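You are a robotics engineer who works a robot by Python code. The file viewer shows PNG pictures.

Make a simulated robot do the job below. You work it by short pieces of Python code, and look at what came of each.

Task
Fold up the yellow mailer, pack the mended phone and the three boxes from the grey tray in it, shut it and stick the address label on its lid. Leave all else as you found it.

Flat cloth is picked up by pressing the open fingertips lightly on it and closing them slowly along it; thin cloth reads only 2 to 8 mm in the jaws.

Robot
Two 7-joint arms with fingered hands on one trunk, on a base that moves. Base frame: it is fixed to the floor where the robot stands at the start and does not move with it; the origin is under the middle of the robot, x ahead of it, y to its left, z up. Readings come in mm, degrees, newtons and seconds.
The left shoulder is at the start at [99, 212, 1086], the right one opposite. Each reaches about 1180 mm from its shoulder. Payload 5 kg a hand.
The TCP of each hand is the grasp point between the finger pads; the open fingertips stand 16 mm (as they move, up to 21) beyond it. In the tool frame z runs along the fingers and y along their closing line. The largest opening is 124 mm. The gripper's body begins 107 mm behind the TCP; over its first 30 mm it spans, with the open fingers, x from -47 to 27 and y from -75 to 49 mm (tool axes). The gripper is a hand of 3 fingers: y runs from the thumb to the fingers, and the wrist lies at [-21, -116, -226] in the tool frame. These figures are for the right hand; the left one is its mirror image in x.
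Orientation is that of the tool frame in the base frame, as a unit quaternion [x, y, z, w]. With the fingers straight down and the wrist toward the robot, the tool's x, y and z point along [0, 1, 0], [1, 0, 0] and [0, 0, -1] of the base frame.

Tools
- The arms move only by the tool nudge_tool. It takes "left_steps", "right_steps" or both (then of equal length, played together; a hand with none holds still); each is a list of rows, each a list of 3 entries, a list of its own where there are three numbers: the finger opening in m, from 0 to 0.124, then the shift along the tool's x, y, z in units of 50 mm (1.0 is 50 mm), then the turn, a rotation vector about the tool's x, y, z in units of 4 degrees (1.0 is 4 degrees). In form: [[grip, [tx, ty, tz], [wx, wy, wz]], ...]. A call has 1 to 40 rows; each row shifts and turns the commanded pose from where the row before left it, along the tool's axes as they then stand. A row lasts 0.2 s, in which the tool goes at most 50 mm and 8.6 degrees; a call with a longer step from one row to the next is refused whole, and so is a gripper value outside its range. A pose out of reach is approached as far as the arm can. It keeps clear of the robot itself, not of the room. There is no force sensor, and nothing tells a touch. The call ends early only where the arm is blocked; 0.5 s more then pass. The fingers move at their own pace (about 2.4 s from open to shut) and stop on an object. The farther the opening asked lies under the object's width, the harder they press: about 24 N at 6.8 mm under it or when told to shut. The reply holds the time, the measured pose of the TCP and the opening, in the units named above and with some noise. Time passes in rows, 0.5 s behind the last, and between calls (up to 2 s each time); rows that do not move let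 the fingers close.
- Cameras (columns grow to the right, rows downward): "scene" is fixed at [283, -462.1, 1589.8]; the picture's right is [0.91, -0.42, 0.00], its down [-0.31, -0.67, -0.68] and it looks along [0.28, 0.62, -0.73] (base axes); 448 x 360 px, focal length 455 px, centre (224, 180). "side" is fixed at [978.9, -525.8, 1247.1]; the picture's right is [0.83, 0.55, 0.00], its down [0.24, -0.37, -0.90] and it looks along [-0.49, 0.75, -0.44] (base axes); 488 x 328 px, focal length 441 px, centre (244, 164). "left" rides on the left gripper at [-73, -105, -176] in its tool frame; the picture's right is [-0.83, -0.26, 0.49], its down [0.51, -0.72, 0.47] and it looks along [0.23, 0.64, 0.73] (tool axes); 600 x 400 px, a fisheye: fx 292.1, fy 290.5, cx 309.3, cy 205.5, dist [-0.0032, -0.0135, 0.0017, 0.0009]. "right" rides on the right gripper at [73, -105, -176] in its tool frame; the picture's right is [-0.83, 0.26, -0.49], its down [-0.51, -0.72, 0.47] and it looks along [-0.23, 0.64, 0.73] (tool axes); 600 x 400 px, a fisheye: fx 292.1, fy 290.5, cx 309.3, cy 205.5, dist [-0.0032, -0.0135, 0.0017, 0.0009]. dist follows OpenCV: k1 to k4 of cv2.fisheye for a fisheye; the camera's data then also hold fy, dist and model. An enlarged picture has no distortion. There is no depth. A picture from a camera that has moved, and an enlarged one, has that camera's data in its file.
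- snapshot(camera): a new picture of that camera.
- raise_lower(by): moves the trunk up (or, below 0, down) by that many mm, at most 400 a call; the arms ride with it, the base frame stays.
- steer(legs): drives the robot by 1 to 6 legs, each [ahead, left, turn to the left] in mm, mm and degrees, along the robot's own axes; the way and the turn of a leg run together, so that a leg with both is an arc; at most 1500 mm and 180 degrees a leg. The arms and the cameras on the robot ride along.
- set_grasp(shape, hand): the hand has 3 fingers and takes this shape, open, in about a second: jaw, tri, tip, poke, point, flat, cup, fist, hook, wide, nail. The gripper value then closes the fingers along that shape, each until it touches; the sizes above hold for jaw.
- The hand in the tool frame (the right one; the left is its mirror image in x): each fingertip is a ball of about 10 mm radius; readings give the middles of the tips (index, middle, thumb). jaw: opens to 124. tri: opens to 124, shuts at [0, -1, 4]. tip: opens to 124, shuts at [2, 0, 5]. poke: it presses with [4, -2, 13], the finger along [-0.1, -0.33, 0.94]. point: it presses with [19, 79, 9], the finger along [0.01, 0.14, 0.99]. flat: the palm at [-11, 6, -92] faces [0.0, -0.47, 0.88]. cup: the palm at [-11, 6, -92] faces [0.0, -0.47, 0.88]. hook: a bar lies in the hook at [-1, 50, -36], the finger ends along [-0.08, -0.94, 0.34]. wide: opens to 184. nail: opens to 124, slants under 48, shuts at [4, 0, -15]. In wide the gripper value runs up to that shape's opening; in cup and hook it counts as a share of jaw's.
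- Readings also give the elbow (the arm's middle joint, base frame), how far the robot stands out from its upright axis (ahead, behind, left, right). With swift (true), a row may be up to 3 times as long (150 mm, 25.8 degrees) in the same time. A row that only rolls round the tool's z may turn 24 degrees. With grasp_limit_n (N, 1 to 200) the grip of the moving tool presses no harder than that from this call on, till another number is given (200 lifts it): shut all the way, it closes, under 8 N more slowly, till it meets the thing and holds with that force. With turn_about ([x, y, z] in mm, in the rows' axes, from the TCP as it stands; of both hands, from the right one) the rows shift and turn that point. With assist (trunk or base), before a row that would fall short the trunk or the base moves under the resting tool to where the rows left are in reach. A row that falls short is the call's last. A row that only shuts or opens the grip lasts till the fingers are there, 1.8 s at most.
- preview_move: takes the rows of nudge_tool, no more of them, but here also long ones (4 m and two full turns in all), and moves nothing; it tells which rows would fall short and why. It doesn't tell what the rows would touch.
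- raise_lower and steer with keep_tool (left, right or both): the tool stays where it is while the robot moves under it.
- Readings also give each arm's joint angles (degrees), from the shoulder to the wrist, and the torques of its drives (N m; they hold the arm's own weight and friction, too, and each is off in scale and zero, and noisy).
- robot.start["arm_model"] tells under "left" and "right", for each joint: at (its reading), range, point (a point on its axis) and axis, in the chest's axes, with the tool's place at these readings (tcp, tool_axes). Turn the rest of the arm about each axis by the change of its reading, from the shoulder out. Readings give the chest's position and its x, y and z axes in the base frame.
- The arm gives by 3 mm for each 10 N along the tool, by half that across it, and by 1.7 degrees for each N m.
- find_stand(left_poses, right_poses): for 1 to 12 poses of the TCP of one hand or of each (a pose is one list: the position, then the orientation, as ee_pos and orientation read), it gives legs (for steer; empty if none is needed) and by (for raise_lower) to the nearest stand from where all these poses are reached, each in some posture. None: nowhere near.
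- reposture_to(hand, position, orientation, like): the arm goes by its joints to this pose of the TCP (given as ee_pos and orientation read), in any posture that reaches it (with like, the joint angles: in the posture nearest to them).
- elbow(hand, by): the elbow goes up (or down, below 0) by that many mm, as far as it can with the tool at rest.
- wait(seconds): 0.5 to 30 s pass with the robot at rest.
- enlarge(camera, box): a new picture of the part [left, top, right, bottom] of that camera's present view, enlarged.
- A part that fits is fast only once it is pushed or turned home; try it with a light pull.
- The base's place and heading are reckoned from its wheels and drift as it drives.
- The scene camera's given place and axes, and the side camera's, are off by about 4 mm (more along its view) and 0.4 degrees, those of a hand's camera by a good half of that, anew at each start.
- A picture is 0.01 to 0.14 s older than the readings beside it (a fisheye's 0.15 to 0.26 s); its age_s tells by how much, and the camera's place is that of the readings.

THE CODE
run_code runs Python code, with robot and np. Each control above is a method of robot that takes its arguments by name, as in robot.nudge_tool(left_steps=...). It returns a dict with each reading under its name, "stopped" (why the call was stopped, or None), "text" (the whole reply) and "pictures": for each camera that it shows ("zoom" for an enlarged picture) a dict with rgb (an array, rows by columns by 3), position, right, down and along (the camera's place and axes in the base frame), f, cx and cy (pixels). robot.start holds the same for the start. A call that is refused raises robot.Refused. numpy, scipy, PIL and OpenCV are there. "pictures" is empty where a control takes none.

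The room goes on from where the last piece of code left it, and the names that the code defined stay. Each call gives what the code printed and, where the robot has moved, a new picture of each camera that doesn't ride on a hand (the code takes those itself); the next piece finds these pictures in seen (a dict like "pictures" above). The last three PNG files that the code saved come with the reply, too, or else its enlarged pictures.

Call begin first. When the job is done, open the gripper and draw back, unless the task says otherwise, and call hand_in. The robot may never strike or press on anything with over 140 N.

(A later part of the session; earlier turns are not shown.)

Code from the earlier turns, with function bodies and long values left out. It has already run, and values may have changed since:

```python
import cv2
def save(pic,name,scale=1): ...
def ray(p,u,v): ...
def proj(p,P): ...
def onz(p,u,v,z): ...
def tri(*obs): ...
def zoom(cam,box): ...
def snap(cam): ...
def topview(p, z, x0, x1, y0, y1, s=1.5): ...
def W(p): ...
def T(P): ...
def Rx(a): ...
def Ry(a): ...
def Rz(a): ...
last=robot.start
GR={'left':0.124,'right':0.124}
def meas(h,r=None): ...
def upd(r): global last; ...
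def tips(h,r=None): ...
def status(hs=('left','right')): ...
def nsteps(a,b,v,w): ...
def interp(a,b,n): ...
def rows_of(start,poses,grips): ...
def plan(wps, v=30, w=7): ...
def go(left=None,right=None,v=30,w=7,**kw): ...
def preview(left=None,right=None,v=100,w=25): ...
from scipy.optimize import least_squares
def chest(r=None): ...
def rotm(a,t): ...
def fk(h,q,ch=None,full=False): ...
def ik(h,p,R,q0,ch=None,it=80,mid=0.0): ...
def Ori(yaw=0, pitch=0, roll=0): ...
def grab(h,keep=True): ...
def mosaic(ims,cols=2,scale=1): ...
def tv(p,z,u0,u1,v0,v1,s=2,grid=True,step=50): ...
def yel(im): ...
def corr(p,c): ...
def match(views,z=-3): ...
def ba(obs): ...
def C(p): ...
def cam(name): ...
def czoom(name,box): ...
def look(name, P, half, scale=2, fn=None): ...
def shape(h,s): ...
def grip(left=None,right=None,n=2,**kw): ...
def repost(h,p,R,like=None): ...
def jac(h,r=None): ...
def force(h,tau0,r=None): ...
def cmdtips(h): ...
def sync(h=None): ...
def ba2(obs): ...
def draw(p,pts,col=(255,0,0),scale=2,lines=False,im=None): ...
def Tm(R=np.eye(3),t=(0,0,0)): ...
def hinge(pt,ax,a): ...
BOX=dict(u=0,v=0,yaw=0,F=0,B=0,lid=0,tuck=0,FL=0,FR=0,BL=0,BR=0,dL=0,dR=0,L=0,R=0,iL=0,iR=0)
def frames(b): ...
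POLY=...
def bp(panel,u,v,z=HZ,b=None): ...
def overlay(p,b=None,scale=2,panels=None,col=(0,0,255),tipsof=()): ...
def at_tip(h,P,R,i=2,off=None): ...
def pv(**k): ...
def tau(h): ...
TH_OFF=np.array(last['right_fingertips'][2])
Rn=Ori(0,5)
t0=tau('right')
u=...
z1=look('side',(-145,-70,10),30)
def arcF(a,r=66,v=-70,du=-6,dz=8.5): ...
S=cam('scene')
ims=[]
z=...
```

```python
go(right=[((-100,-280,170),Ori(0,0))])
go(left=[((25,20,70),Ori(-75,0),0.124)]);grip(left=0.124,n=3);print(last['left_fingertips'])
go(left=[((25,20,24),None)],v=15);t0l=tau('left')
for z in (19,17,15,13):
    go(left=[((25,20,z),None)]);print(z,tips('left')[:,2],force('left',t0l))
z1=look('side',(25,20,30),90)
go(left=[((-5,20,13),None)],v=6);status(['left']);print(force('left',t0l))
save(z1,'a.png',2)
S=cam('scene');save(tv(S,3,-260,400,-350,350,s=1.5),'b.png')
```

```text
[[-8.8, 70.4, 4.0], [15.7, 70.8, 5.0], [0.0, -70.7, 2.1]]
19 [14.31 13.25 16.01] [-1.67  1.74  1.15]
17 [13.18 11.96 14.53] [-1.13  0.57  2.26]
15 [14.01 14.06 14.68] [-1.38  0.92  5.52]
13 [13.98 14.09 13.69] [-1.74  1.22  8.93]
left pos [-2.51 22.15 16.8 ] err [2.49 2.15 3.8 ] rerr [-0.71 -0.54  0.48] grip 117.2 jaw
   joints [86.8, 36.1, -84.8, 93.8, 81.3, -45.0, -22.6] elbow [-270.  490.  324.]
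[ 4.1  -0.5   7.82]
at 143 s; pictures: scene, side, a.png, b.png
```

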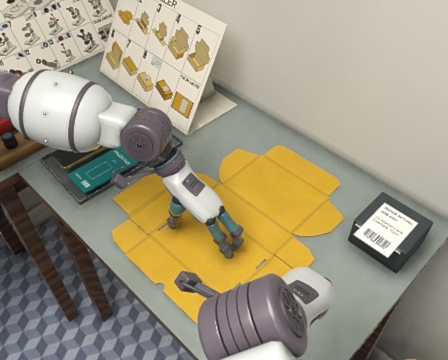

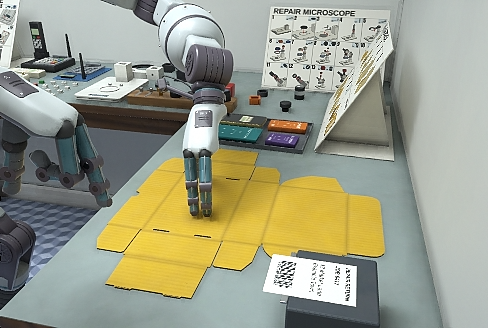

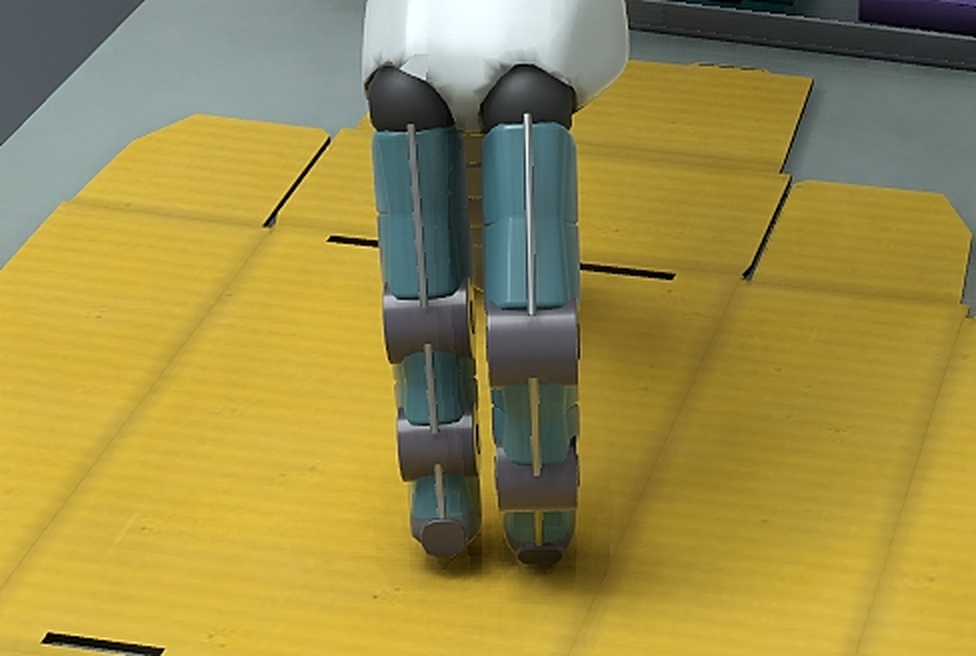

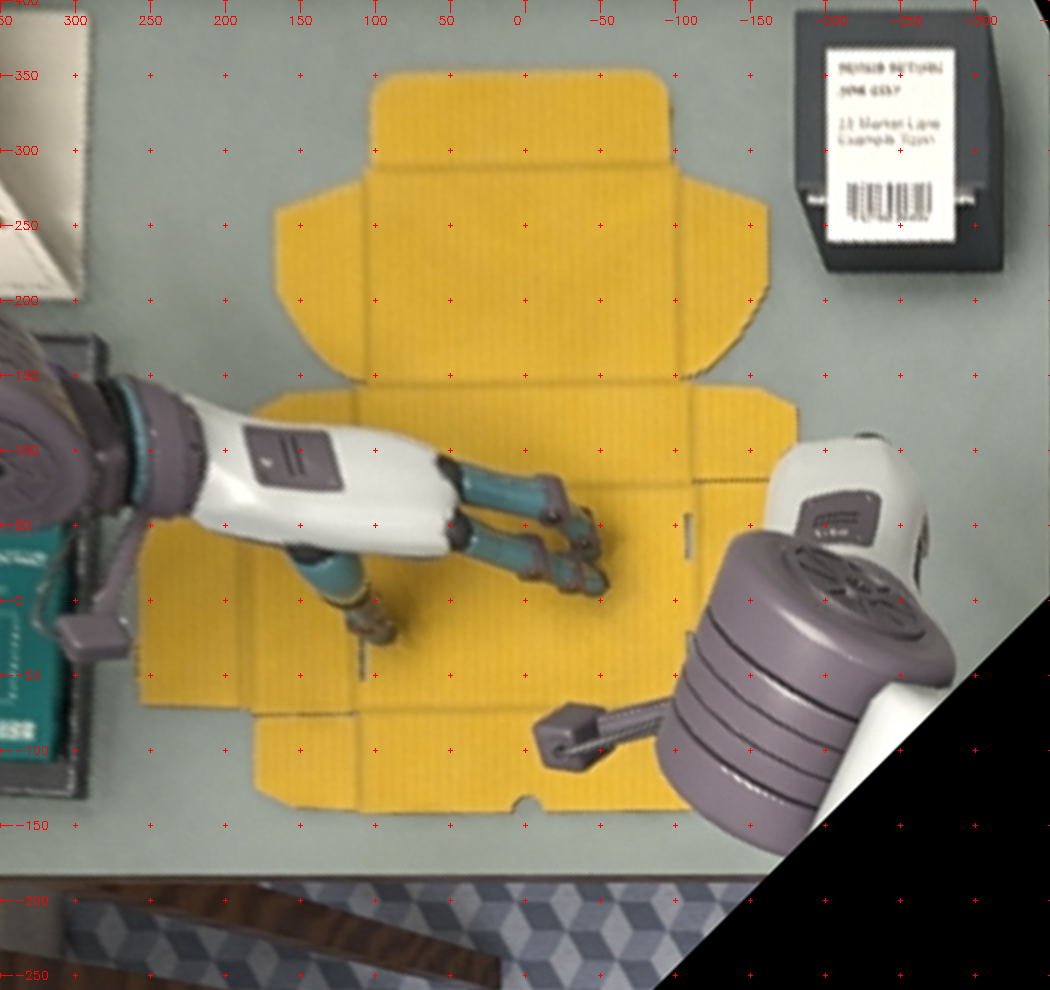

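```python
go(left=[((-5,60,80),None)],v=15)
def shape(h,s,g=None):
    r=upd(robot.set_grasp(shape=s,hand=h))
    GR[h]=g if g is not None else {'wide':0.184,'point':0.0,'poke':0.0,'fist':0.0}.get(s,0.124)
    r=grip(**{h:GR[h]},n=4);print(h,s,r[h+'_grip_width'],r[h+'_fingertips'])
shape('left','flat')
save(draw(look('side',tips('left')[0],90),tips('left')),'a.png')
save(cam('left'),'b.png',1.5)
```

```text
left flat 0.0 [[-16.3, 119.2, -30.1], [14.6, 131.0, -24.3], [-50.9, 69.6, -57.8]]
at 149 s; pictures: scene, side, a.png, b.png
```

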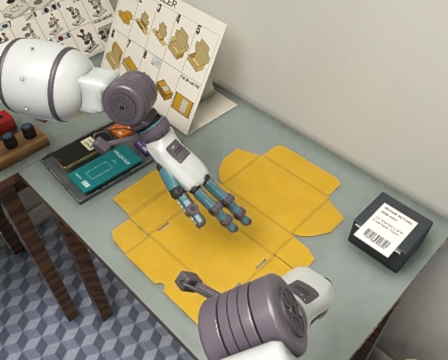

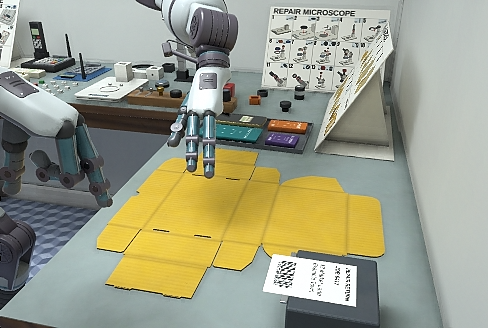

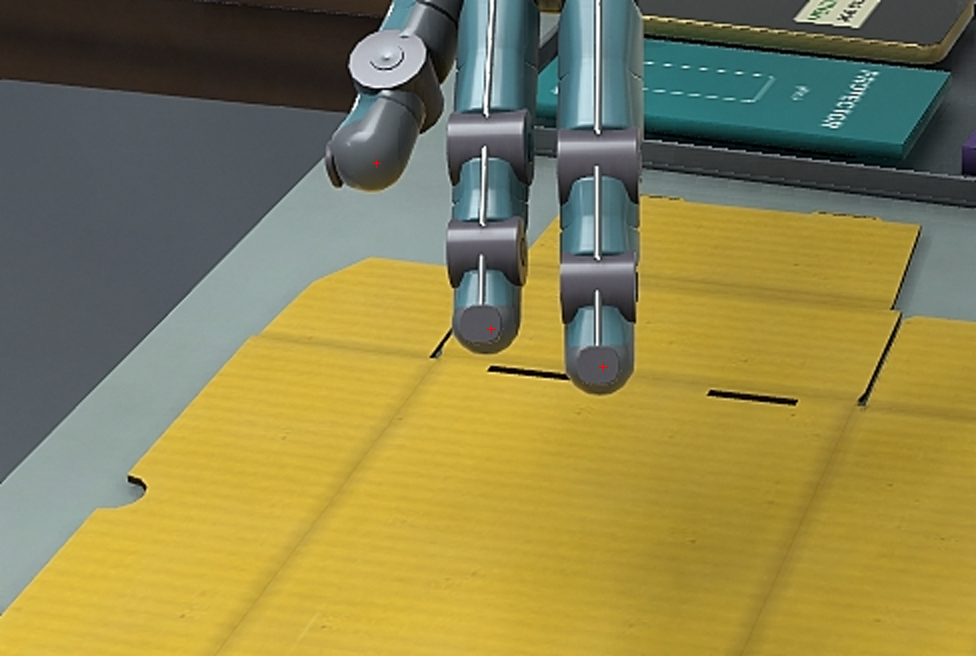

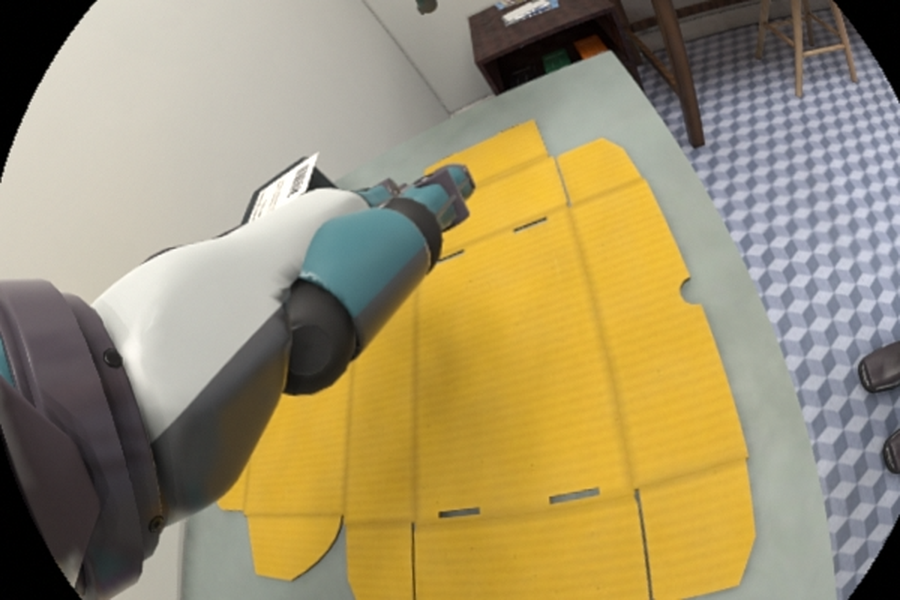

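```python
from scipy.optimize import brentq
FLAT={'left':np.array(last['left_fingertips'])}
FLAT['right']=FLAT['left']*np.array([-1,1,1])
def flatpose(h,P,yaw,pitch=0):
    t=FLAT[h];d=t[1]-t[0]
    roll=brentq(lambda r:(Ori(yaw,pitch,r)@d)[2],-60,60);R=Ori(yaw,pitch,roll)
    return (np.array(P,float)-R@t[:2].mean(0),R)
go(left=[flatpose('left',(35,10,50),-50,-5)]);go(left=[flatpose('left',(35,10,20),-50,-5)],v=15);t0l=tau('left')
for z in (14,11,8,5,2):
    go(left=[flatpose('left',(35,10,z),-50,-5)]);f=force('left',t0l);print(z,tips('left')[:,2],f,last['left_fingertips'])
    if f[2]>7: break
ZH=z
z1=look('side',(35,10,30),60)
go(left=[flatpose('left',(5,10,ZH),-50,-5)],v=6);status(['left']);print(force('left',t0l),tips('left'))
save(z1,'a.png',2)
S=cam('scene');save(tv(S,3,-260,400,-350,350,s=1.5),'b.png')
```

```text
14 [14.75 14.78 38.51] [-0.78  1.28  0.91] [[-16.3, 119.2, -30.1], [14.6, 131.0, -24.3], [-50.9, 69.6, -57.8]]
11 [11.08 11.1  34.8 ] [ 0.38 -0.11  0.68] [[-16.3, 119.2, -30.1], [14.6, 131.0, -24.3], [-50.9, 69.6, -57.8]]
8 [10.54 10.78 33.9 ] [-0.04  0.08  3.31] [[-16.3, 119.2, -30.1], [15.4, 132.8, -24.4], [-50.9, 69.6, -57.8]]
5 [10.63 10.69 32.98] [0.69 0.02 4.78] [[-16.5, 119.7, -30.8], [14.5, 131.0, -24.8], [-50.9, 69.6, -57.8]]
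2 [11.23 10.39 32.03] [ 0.65 -0.02  6.69] [[-16.5, 119.2, -32.1], [14.7, 131.9, -25.2], [-50.9, 69.6, -57.8]]
left pos [-69.29 108.54 -10.1 ] err [ 4.03 -1.52  3.53] rerr [-1.29 -1.23  0.59] grip 0.1 flat
   joints [80.0, 46.5, -86.5, 114.4, 34.1, -54.5, 27.2] elbow [-337.  565.  312.]
[ 6.91 -1.01  7.85] [[ -4.99   4.39   9.72]
 [ 26.06  16.35   9.56]
 [-67.94  13.41  31.43]]
at 156 s; pictures: scene, side, a.png, b.png
```

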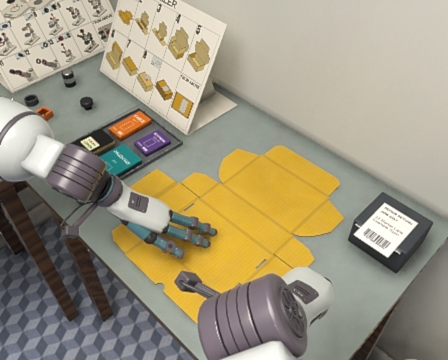

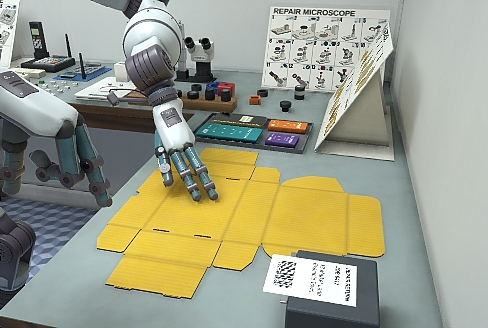

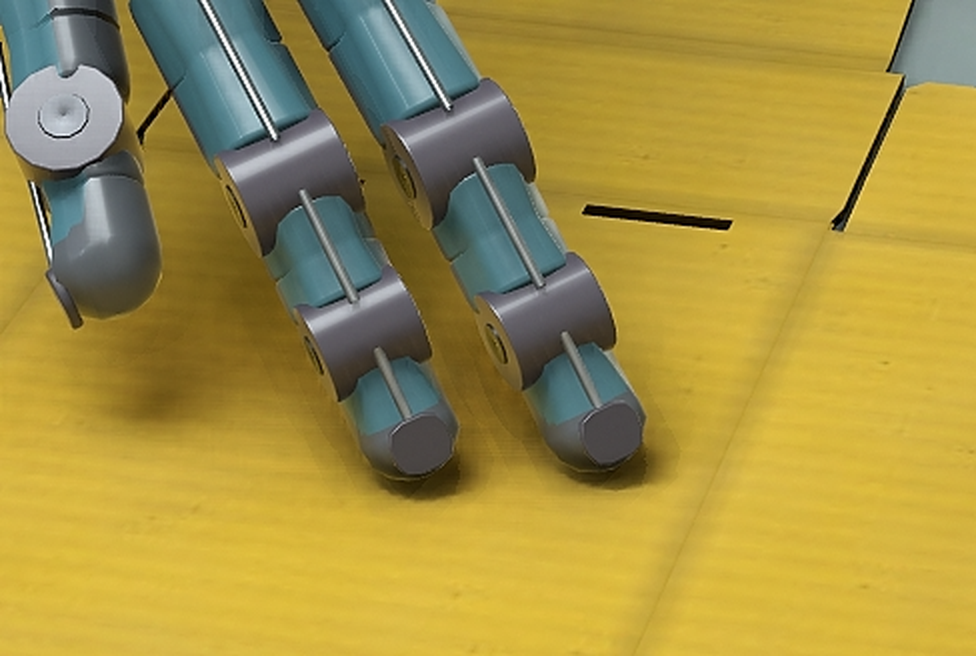

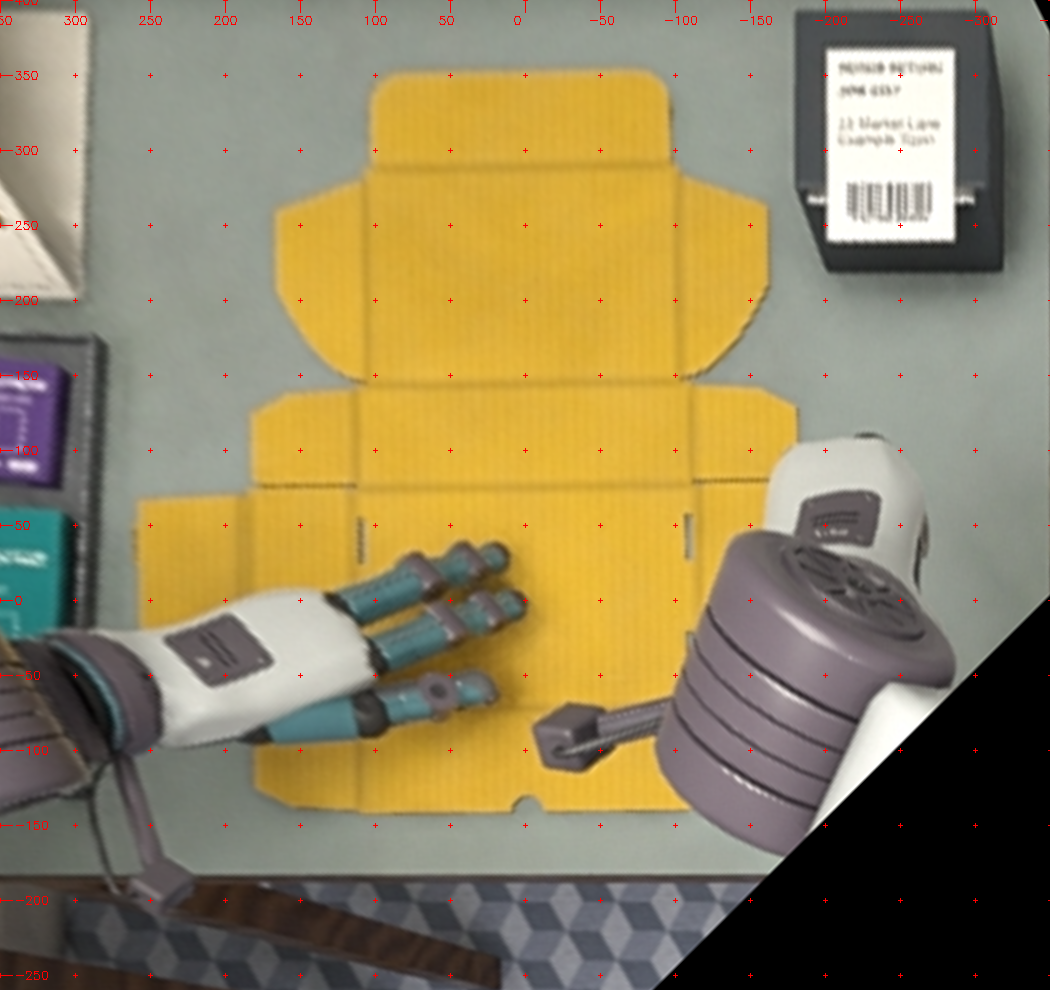

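```python
go(left=[flatpose('left',(10,10,30),-50,-5),flatpose('left',(35,-35,30),-70,-5)],v=15)
go(left=[flatpose('left',(35,-35,-3),-70,-5)],v=8);print(force('left',t0l),tips('left'))
shape('right','nail',0.04);grip(right=0.04,n=2);print(last['right_fingertips'])
TH_OFF=np.array([3.0,-30.8,-17.2]);Rn=Ori(0,5);VV=-45
go(right=[at_tip('right',(-160,-150,90),Rn,off=TH_OFF),at_tip('right',(-158,VV,40),Rn,off=TH_OFF)])
go(right=[at_tip('right',(-158,VV,16),Rn,off=TH_OFF)],v=10);t0=tau('right')
go(right=[at_tip('right',(-158,VV,9.5),Rn,off=TH_OFF)],v=5);print(tips('right')[[0,2]].ravel(),force('right',t0))
for u in (-152,-149,-146,-144,-142):
    go(right=[at_tip('right',(u,VV,9.5),Rn,off=TH_OFF)],v=5);f=force('right',t0)
    print(u,tips('right')[[0,2]].ravel(),last['right_fingertips'][2],f)
    if tips('right')[2][0]-u<-5: break
z1=look('side',(-145,VV,10),30);save(z1,'a.png',1.5);save(look('right',(-140,VV,15),50),'c.png',1.5)
```

```text
[-5.04  4.38 10.73] [[ 19.79 -37.63   8.55]
 [ 53.82 -37.53   9.15]
 [-35.25  -4.59  27.9 ]]
right nail 39.7 [[4.0, 30.3, -14.9], [-12.9, -3.8, -56.8], [2.0, -30.1, -16.2]]
[[4.0, 30.3, -14.9], [-12.9, -3.8, -56.8], [2.0, -30.1, -16.2]]
[ -96.73  -42.7    14.35 -156.86  -44.19   10.77] [-4.26 -1.81  5.6 ]
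-152 [ -93.13  -44.22   14.05 -154.51  -45.4    11.06] [2.8, -31.1, -17.4] [-4.58 -0.2   5.88]
-149 [ -87.94  -43.54   13.97 -149.27  -44.91    9.35] [2.6, -31.2, -15.6] [-4.08  0.9   5.41]
-146 [ -87.41  -42.7    13.83 -148.34  -44.08   10.35] [2.6, -31.2, -15.6] [-7.06 -0.55  5.94]
-144 [ -85.65  -44.3    13.43 -146.82  -45.48   10.43] [2.8, -31.4, -16.1] [-8.83  0.62  3.53]
-142 [ -84.81  -43.27   12.63 -147.67  -43.95    9.49] [3.3, -33.1, -15.9] [-18.45  -1.73   9.52]
at 173 s; pictures: scene, side, a.png, c.png
```

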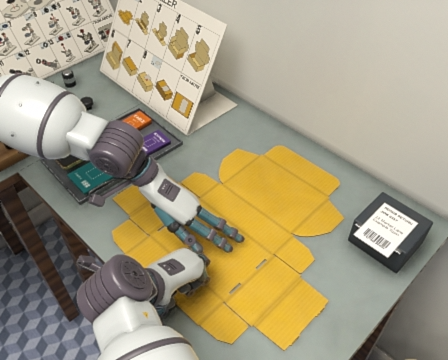

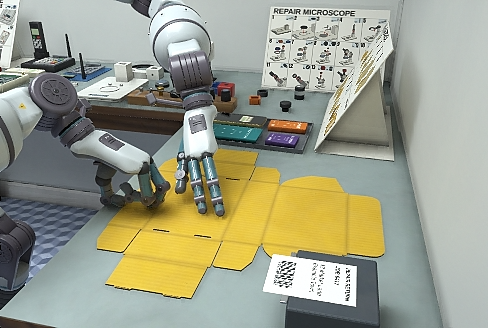

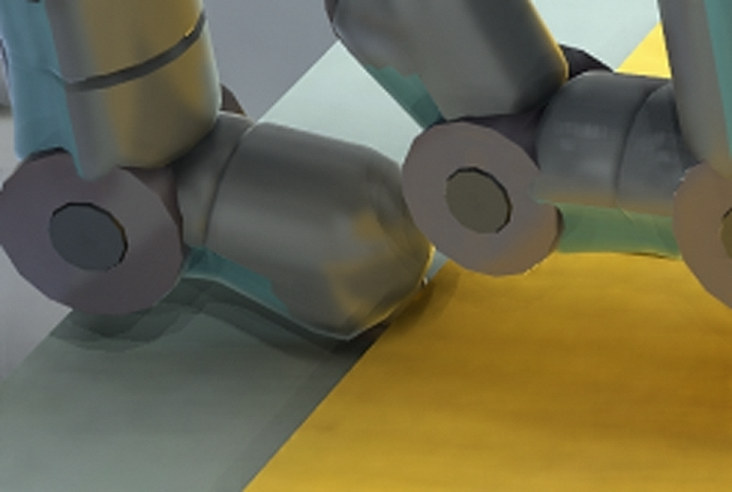

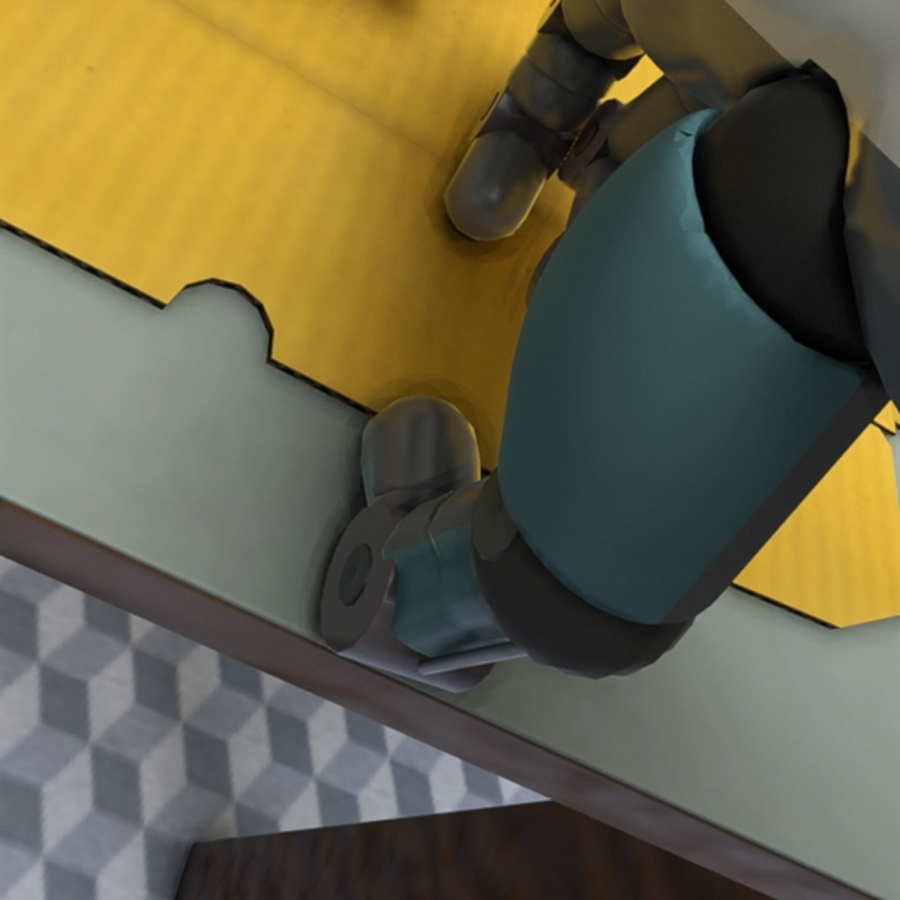

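```python
def arcF(a,r=68,du=0,dz=9.5):
    a=np.radians(a);return np.array([-74-r*np.cos(a)+du,VV,r*np.sin(a)+dz])
ims=[]
for aa in ((1.5,3),(4.5,6),(8,10,12)):
    go(right=[at_tip('right',arcF(a),Rn,off=TH_OFF) for a in aa],v=5);print(arcF(aa[-1]),tips('right')[2],force('right',t0))
    ims.append(look('side',(-140,VV,15),40));ims.append(look('right',(-140,VV,15),50))
save(mosaic(ims),'a.png')
```

```text
[-141.91  -45.     13.06] [-145.93  -43.17   11.63] [-13.46  -1.45   2.39]
[-141.63  -45.     16.61] [-142.98  -44.49   15.94] [-8.57  1.16 -0.77]
[-140.51  -45.     23.64] [-137.41  -44.42   23.41] [-2.84 -0.04 -1.27]
at 176 s; pictures: scene, side, a.png
```

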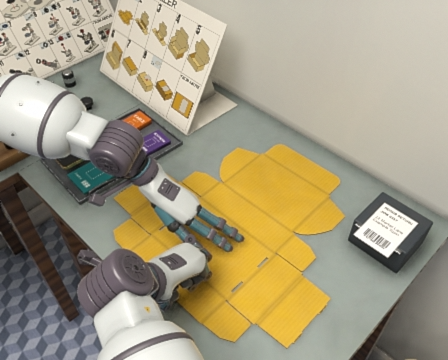

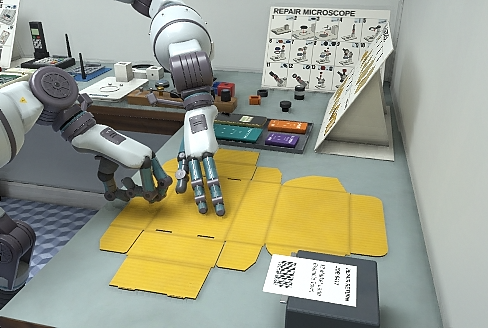

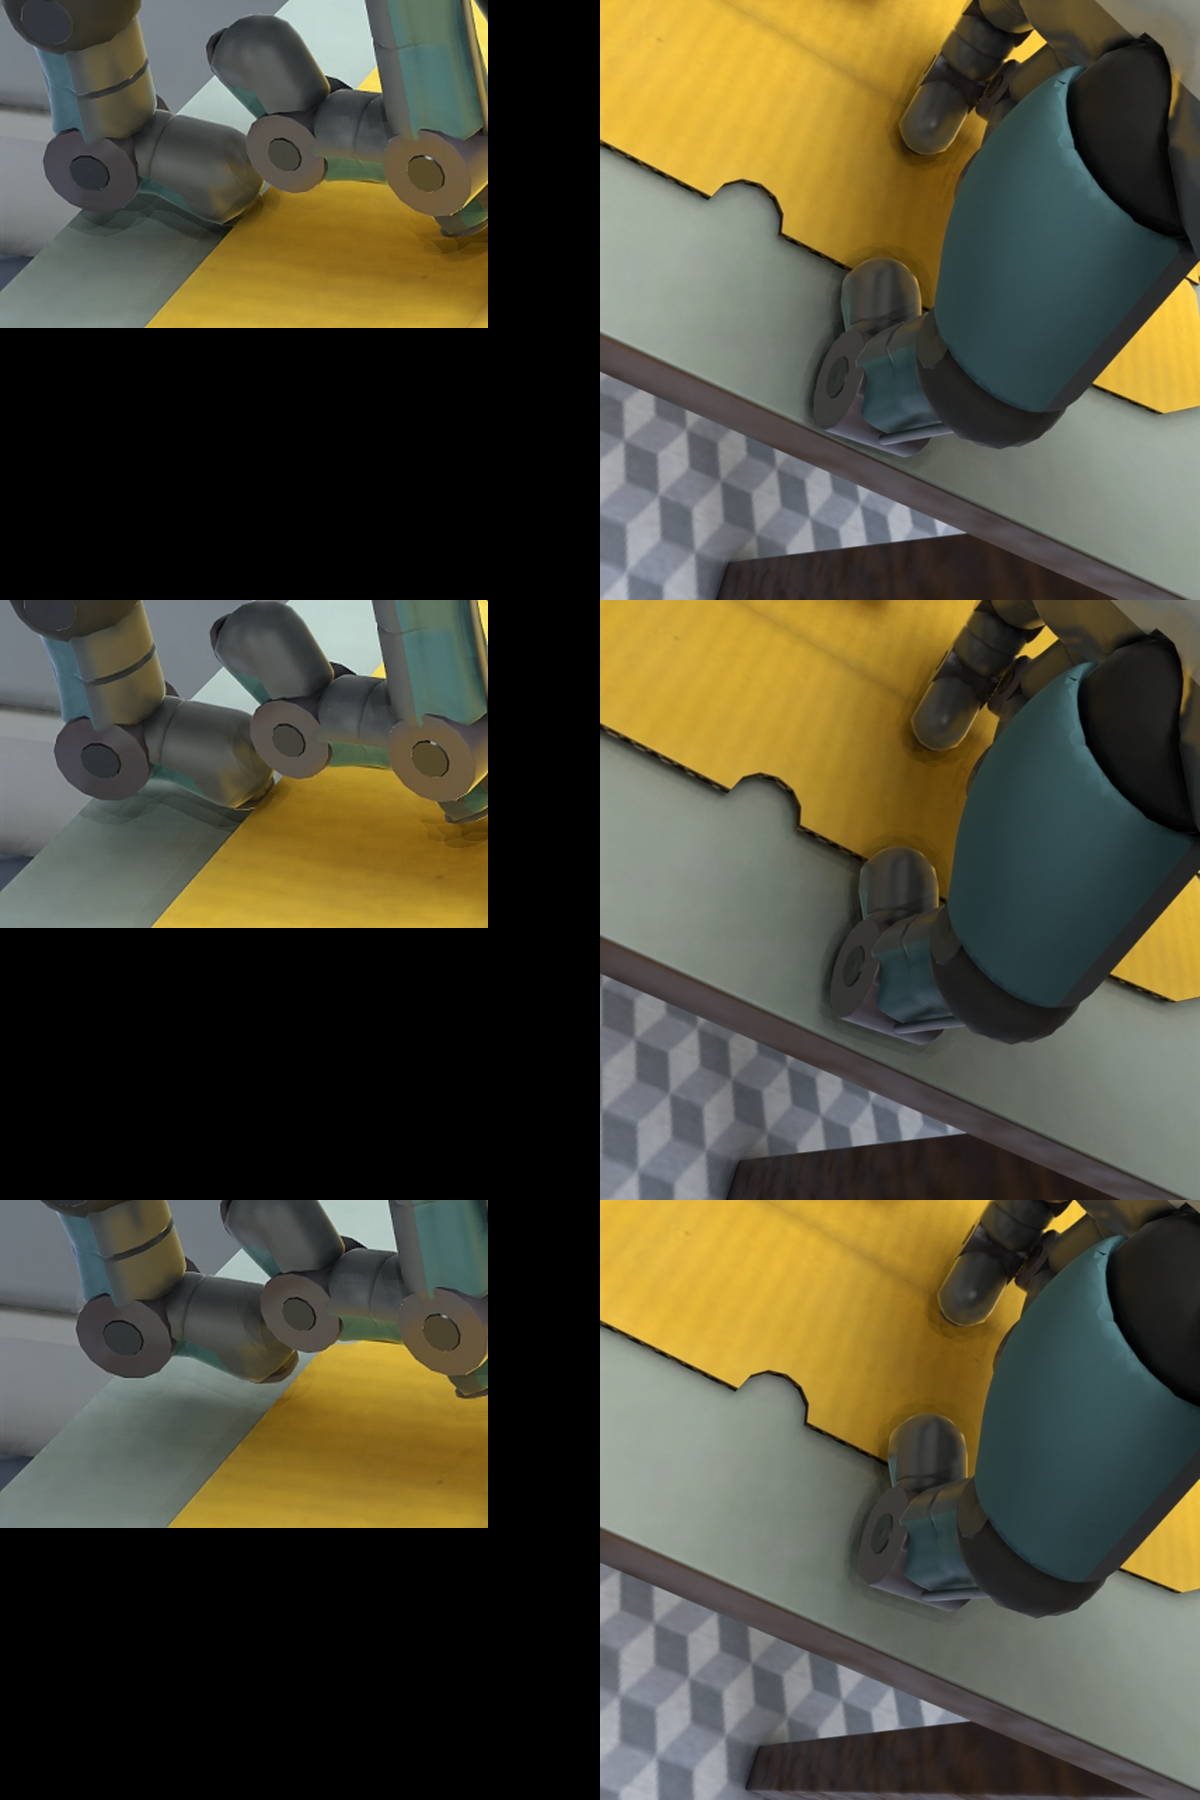

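```python
from scipy.spatial import cKDTree
def ymask(im):
    hsv=cv2.cvtColor(im,cv2.COLOR_RGB2HSV).astype(int)
    m=((hsv[...,0]>=14)&(hsv[...,0]<=32)&(hsv[...,1]>125)&(hsv[...,2]>70)).astype(np.uint8)
    m=cv2.morphologyEx(m,cv2.MORPH_OPEN,np.ones((2,2),np.uint8),anchor=(0,0)) if False else m
    n,lab,st,_=cv2.connectedComponentsWithStats(m);keep=np.where(st[:,4]>400)[0];keep=keep[keep>0]
    return np.isin(lab,keep).astype(np.uint8)
_EP={}
for k in POLY:
    P=np.array(POLY[k]+POLY[k][:1],float);P=np.concatenate([np.linspace(P[i],P[i+1],max(2,int(np.linalg.norm(P[i+1]-P[i])/0.7))) for i in range(len(P)-1)])
    _EP[k]=np.c_[P,np.full(len(P),2.0),np.ones(len(P))]
def fit(pics,free,b=None,scales=(8,3,1.2),verbose=True):
    b=dict(b or BOX);E=[]
    for p in pics:
        m=ymask(p['rgb']);cs,_=cv2.findContours(m,cv2.RETR_LIST,cv2.CHAIN_APPROX_NONE)
        if not cs: E.append(np.zeros((0,2)));continue
        pts=np.concatenate([c[:,0] for c in cs]).astype(float)+0.5;H,Wd=m.shape
        pts=pts[(pts[:,0]>2)&(pts[:,1]>2)&(pts[:,0]<Wd-2)&(pts[:,1]<H-2)];E.append(pts[::2])
    def f(x):
        bb=dict(b);bb.update(zip(free,x));M=frames(bb);Q=W(np.concatenate([(_EP[k]@M[k].T)[:,:3] for k in _EP]))
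        out=[]
        for p,e in zip(pics,E):
            if len(e): out.append(cKDTree(proj(p,Q)).query(e)[0]*np.linalg.norm(Q.mean(0)-p['position'])/p['f'])
        return np.concatenate(out)
    x=np.array([b[k] for k in free],float)
    for s in scales:
        x=x+least_squares(lambda d:f(x+d-100),np.full(len(x),100.),loss='cauchy',f_scale=s,diff_step=0.003,max_nfev=25).x-100
    b.update(zip(free,[round(float(v),1) for v in x]));r=f(x)
    if verbose: print({k:b[k] for k in free},'inliers',round(float((r<2.5).mean()),2))
    return b
go(left=[flatpose('left',(35,-35,60),-70,-5),((70,222,110),Ori(0,0))],right=[((-110,-100,80),Ori(0,0)),((70,-222,110),Ori(0,0))])
shape('left','poke');shape('right','poke')
ps=[cam('left'),cam('right'),cam('side')]
BOX=fit(ps,['u','v','yaw'])
save(mosaic([overlay(p,scale=1.3,tipsof=['left','right']) for p in ps]),'a.png')
```

```text
left poke 0.0 [[-5.0, 0.0, 4.1], [13.4, -3.8, -56.5], [-7.7, -3.9, -49.1]]
right poke 0.2 [[5.0, 1.1, 4.1], [-13.3, -3.8, -57.0], [7.5, -3.0, -49.7]]
{'u': 5.6, 'v': 0.1, 'yaw': 1.0} inliers 0.63
at 185 s; pictures: scene, side, a.png
```

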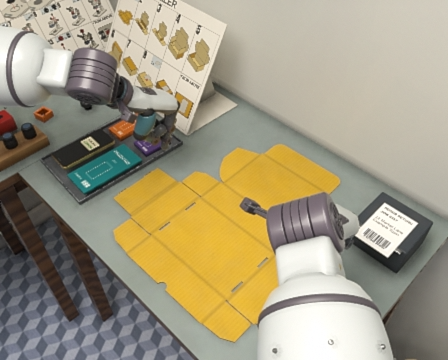

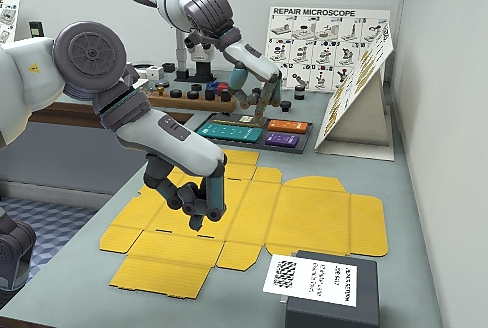

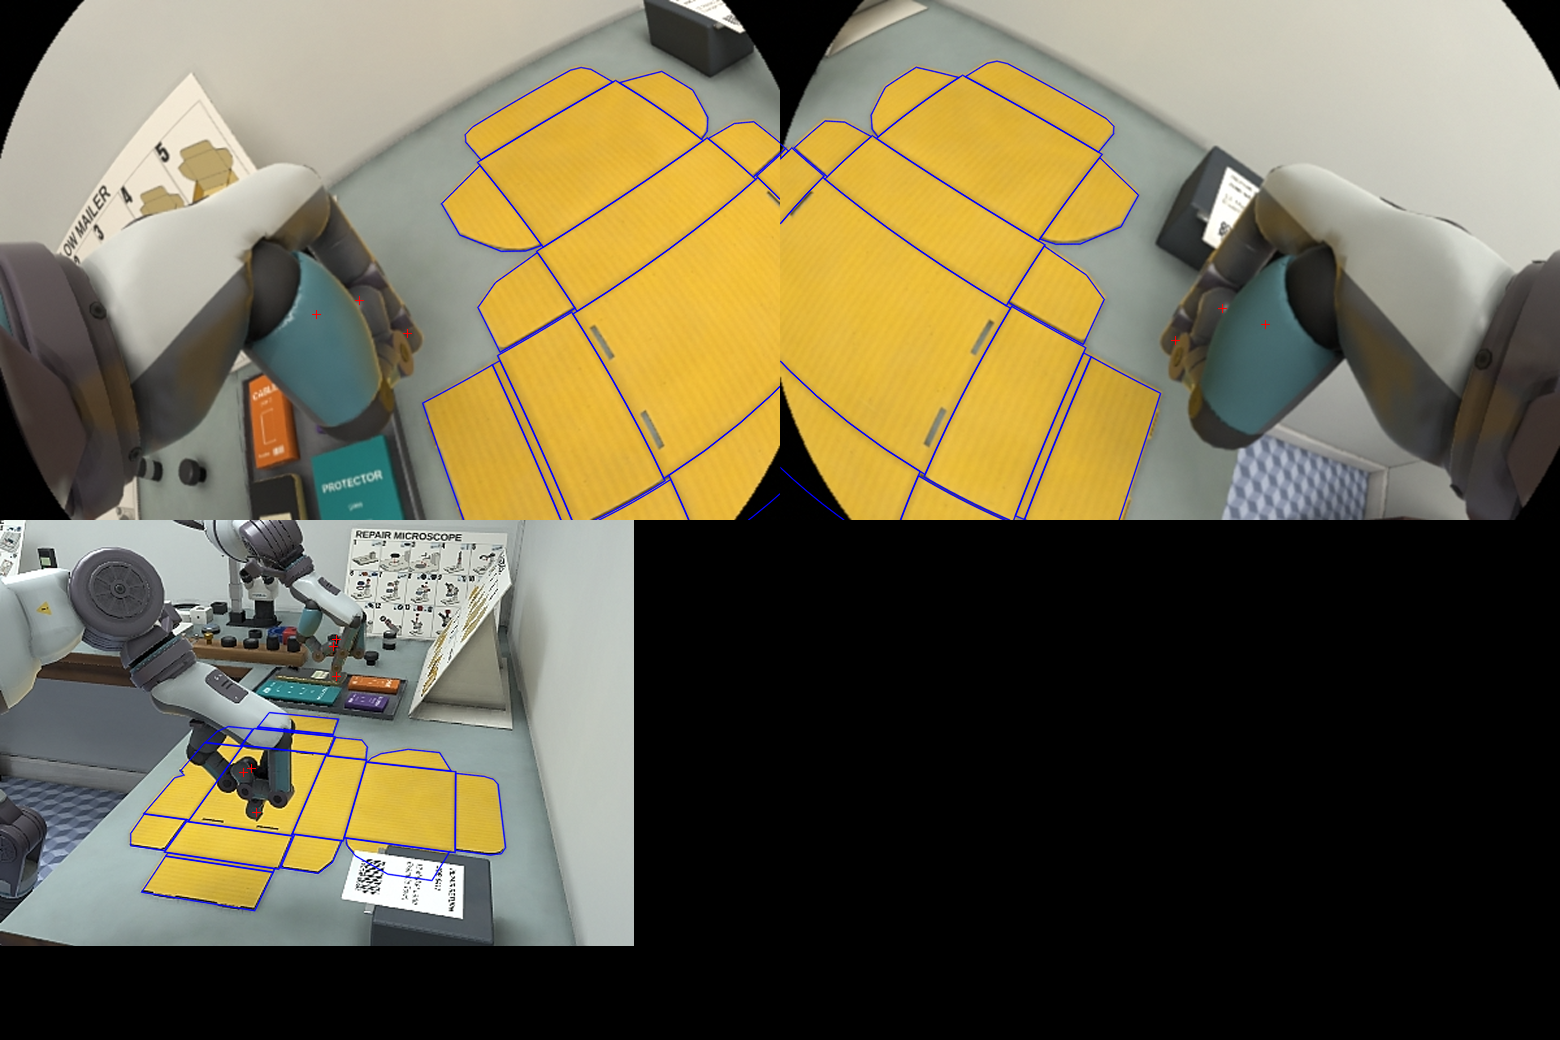

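```python
POKE={'left':np.array([-5,0.5,4.1]),'right':np.array([5,0.5,4.1])}
def pk(h,P,R): return (np.array(P,float)-R@POKE[h],R)
R0=Ori(0,5)
go(left=[pk('left',(97,222,22),R0)],right=[pk('right',(102,-222,22),R0)],v=20)
t0l=tau('left');t0=tau('right')
for z in (13,11,9.5):
    go(left=[pk('left',(97,222,z),R0)],right=[pk('right',(102,-222,z),R0)],v=5)
    print(z,tips('left')[0],tips('right')[0],force('left',t0l),force('right',t0))
go(left=[pk('left',(55,222,9.5),R0)],right=[pk('right',(55,-222,9.5),R0)],v=8)
print(tips('left')[0],tips('right')[0])
BOX['u']=-20;ps=[cam('left'),cam('right'),cam('side')]
BOX=fit(ps,['u','v','yaw'],scales=(15,5,1.5))
save(mosaic([overlay(p,scale=1.3,tipsof=['left','right']) for p in ps[:2]]),'a.png')
```

```text
13 [ 96.85 221.43  11.41] [ 103.55 -222.36   14.31] [ 1.64 -0.79 -1.38] [ 4.92  1.05 -3.72]
11 [ 98.11 221.08  11.21] [ 103.37 -221.97   12.11] [-0.11  0.05  0.04] [ 6.33  1.29 -4.15]
9.5 [ 97.17 220.25   9.41] [ 103.42 -222.42   10.11] [ 2.77 -0.53  0.51] [ 8.45  0.63 -5.68]
[ 56.2  223.65   9.32] [  55.99 -220.98   10.91]
{'u': -15.3, 'v': -1.5, 'yaw': 1.2} inliers 0.58
at 191 s; pictures: scene, side, a.png
```

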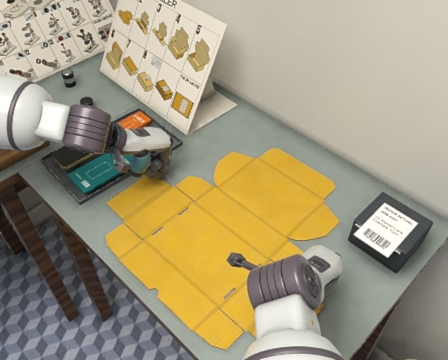

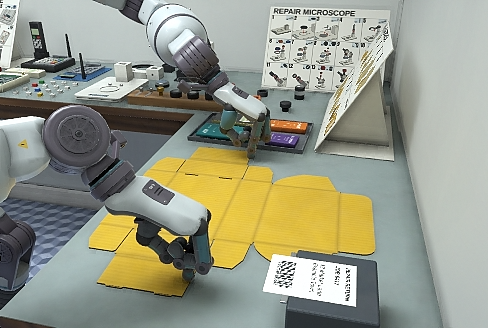

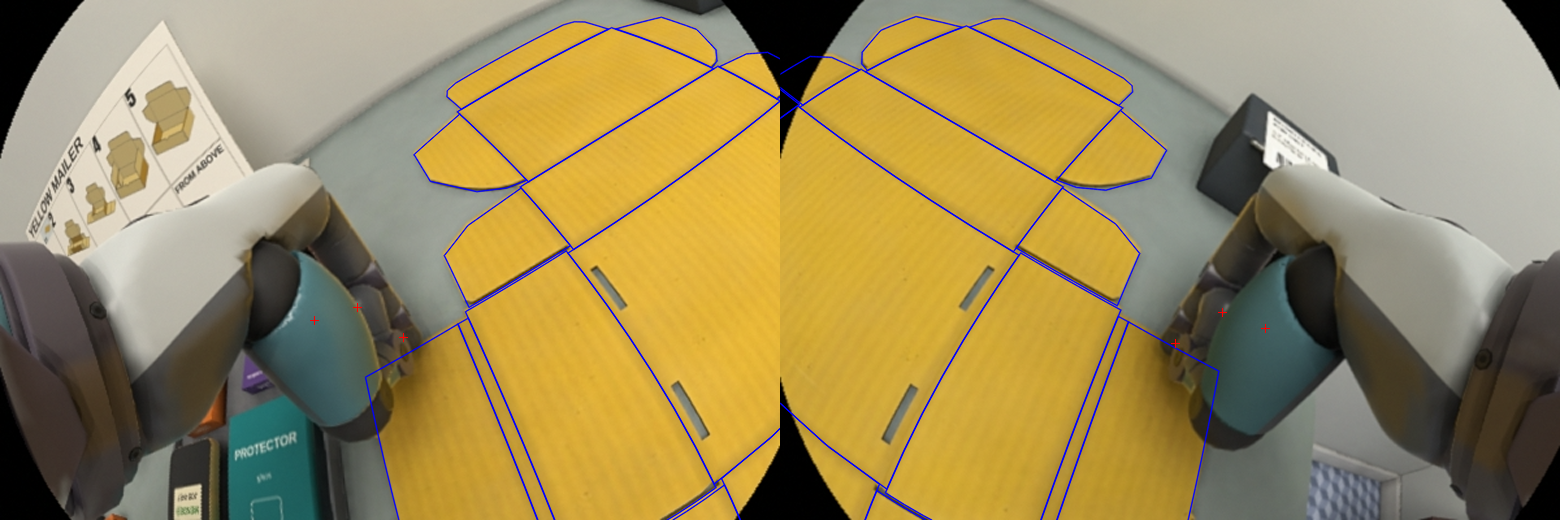

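```python
go(left=[pk('left',(55,222,8.5),R0),pk('left',(-10,222,8.5),R0)],right=[pk('right',(55,-222,8.5),R0),pk('right',(-16,-222,8.5),R0)],v=8)
print(tips('left')[0],tips('right')[0])
go(left=[pk('left',(-5,222,20),R0),pk('left',(-5,222,130),R0)],right=[pk('right',(-10,-222,20),R0),pk('right',(-10,-222,130),R0)],v=20)
BOX['u']=-82;ps=[cam('left'),cam('right'),cam('side')]
BOX=fit(ps,['u','v','yaw'],scales=(15,5,1.5))
save(mosaic([overlay(p,scale=1.3,tipsof=['left','right']) for p in ps[:2]]),'a.png')
```

```text
[ -5.81 222.03   8.7 ] [ -14.91 -221.5    10.67]
{'u': -81.6, 'v': 2.6, 'yaw': -1.6} inliers 0.65
at 196 s; pictures: scene, side, a.png
```

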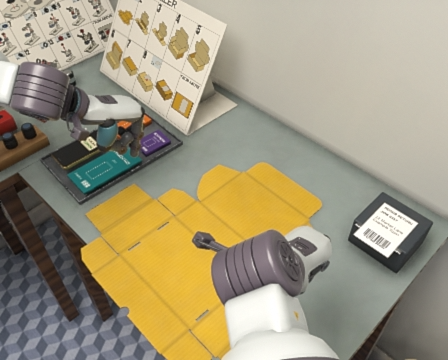

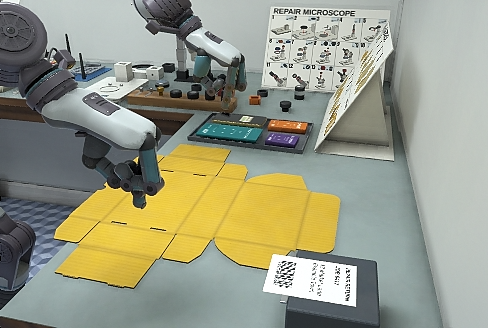

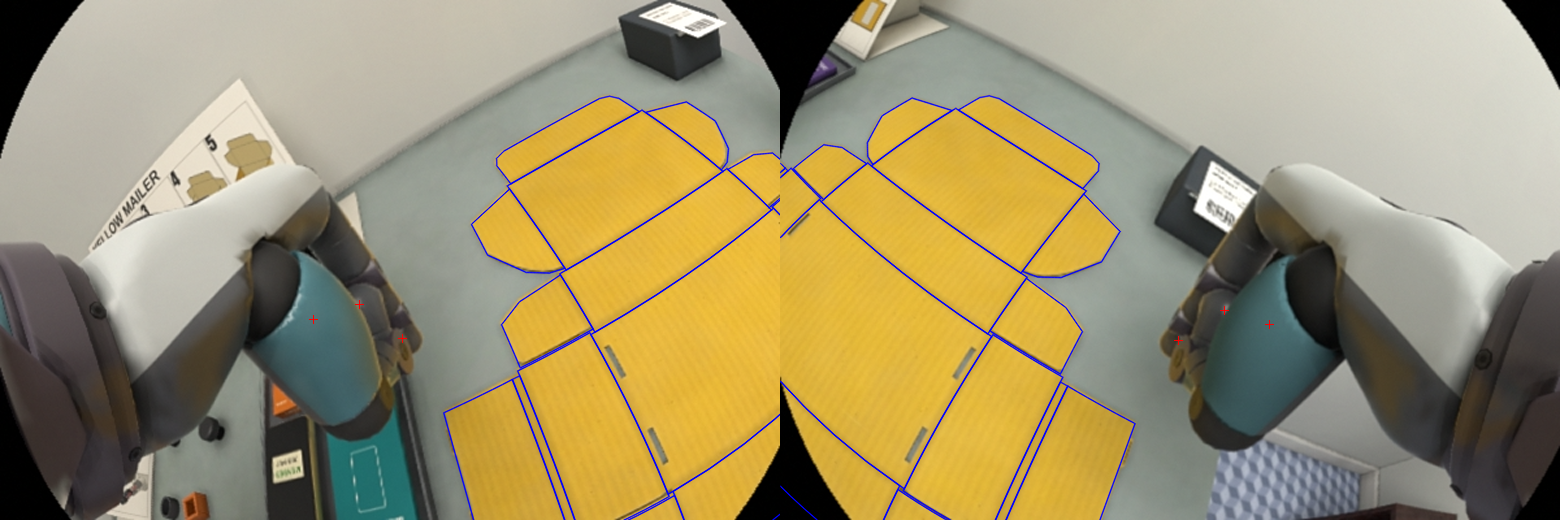

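```python
def BW(p,b=None):
    b=b or BOX;return Rz(b['yaw'])@np.array(p,float)+np.array([b['u'],b['v'],0])
def BO(yaw=0,pitch=0,roll=0): return Ori(yaw+BOX['yaw'],pitch,roll)
shape('left','jaw',0.09);shape('right','point')
POINT={'right':np.array(last['right_fingertips'][0])};POINT['left']=POINT['right']*[-1,1,1]
def pt(h,P,R): return (np.array(P,float)-R@POINT[h],R)
wl=[(BW((5,0,110)),BO(-85,0)),(BW((5,0,26)),None)]
wr=[((-200,-300,100),Ori(10,30)),pt('right',BW((-190,-40,20)),BO(15,60)),pt('right',BW((-170,-35,-35)),BO(15,60)),pt('right',BW((-124,-35,-30)),BO(15,60))]
if pv(left=wl) and pv(right=wr):
    go(right=wr[:1]);go(left=wl);t0l=tau('left')
    go(left=[(BW((5,0,12)),None)],v=6);print(force('left',t0l),tips('left'))
    go(right=wr[1:],v=20);status()
    save(overlay(look('side',BW((-110,-35,10)),130),tipsof=['left','right']),'a.png');save(overlay(cam('right'),tipsof=['right']),'b.png')
```

```text
left jaw 90.9 [[-8.4, 53.8, 5.0], [15.9, 54.3, 4.8], [0.2, -55.9, 4.1]]
right point 0.2 [[18.5, 71.7, 4.1], [-13.6, -8.8, -69.6], [23.0, 37.4, -31.8]]
every row is in reach
every row is in reach
[ 1.78 -1.73 12.22] [[-81.52 -52.52  11.94]
 [-57.65 -51.39  12.76]
 [-79.91  57.51  12.1 ]]
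left pos [-76.72   1.37  18.4 ] err [-0.12 -1.1   6.4 ] rerr [-0.13 -0.1   0.13] grip 84.1 jaw
   joints [88.2, 37.0, -88.8, 100.9, 84.7, -46.4, -29.0] elbow [-273.  498.  328.]
right pos [-240.88  -56.41  -89.  ] err [-0.31 -0.35  1.04] rerr [0.1  0.08 0.08] grip 0.2 point
   joints [23.7, 44.8, -71.1, 107.9, -97.1, -63.4, 122.0] elbow [-624. -498.  138.]
at 213 s; pictures: scene, side, a.png, b.png
```

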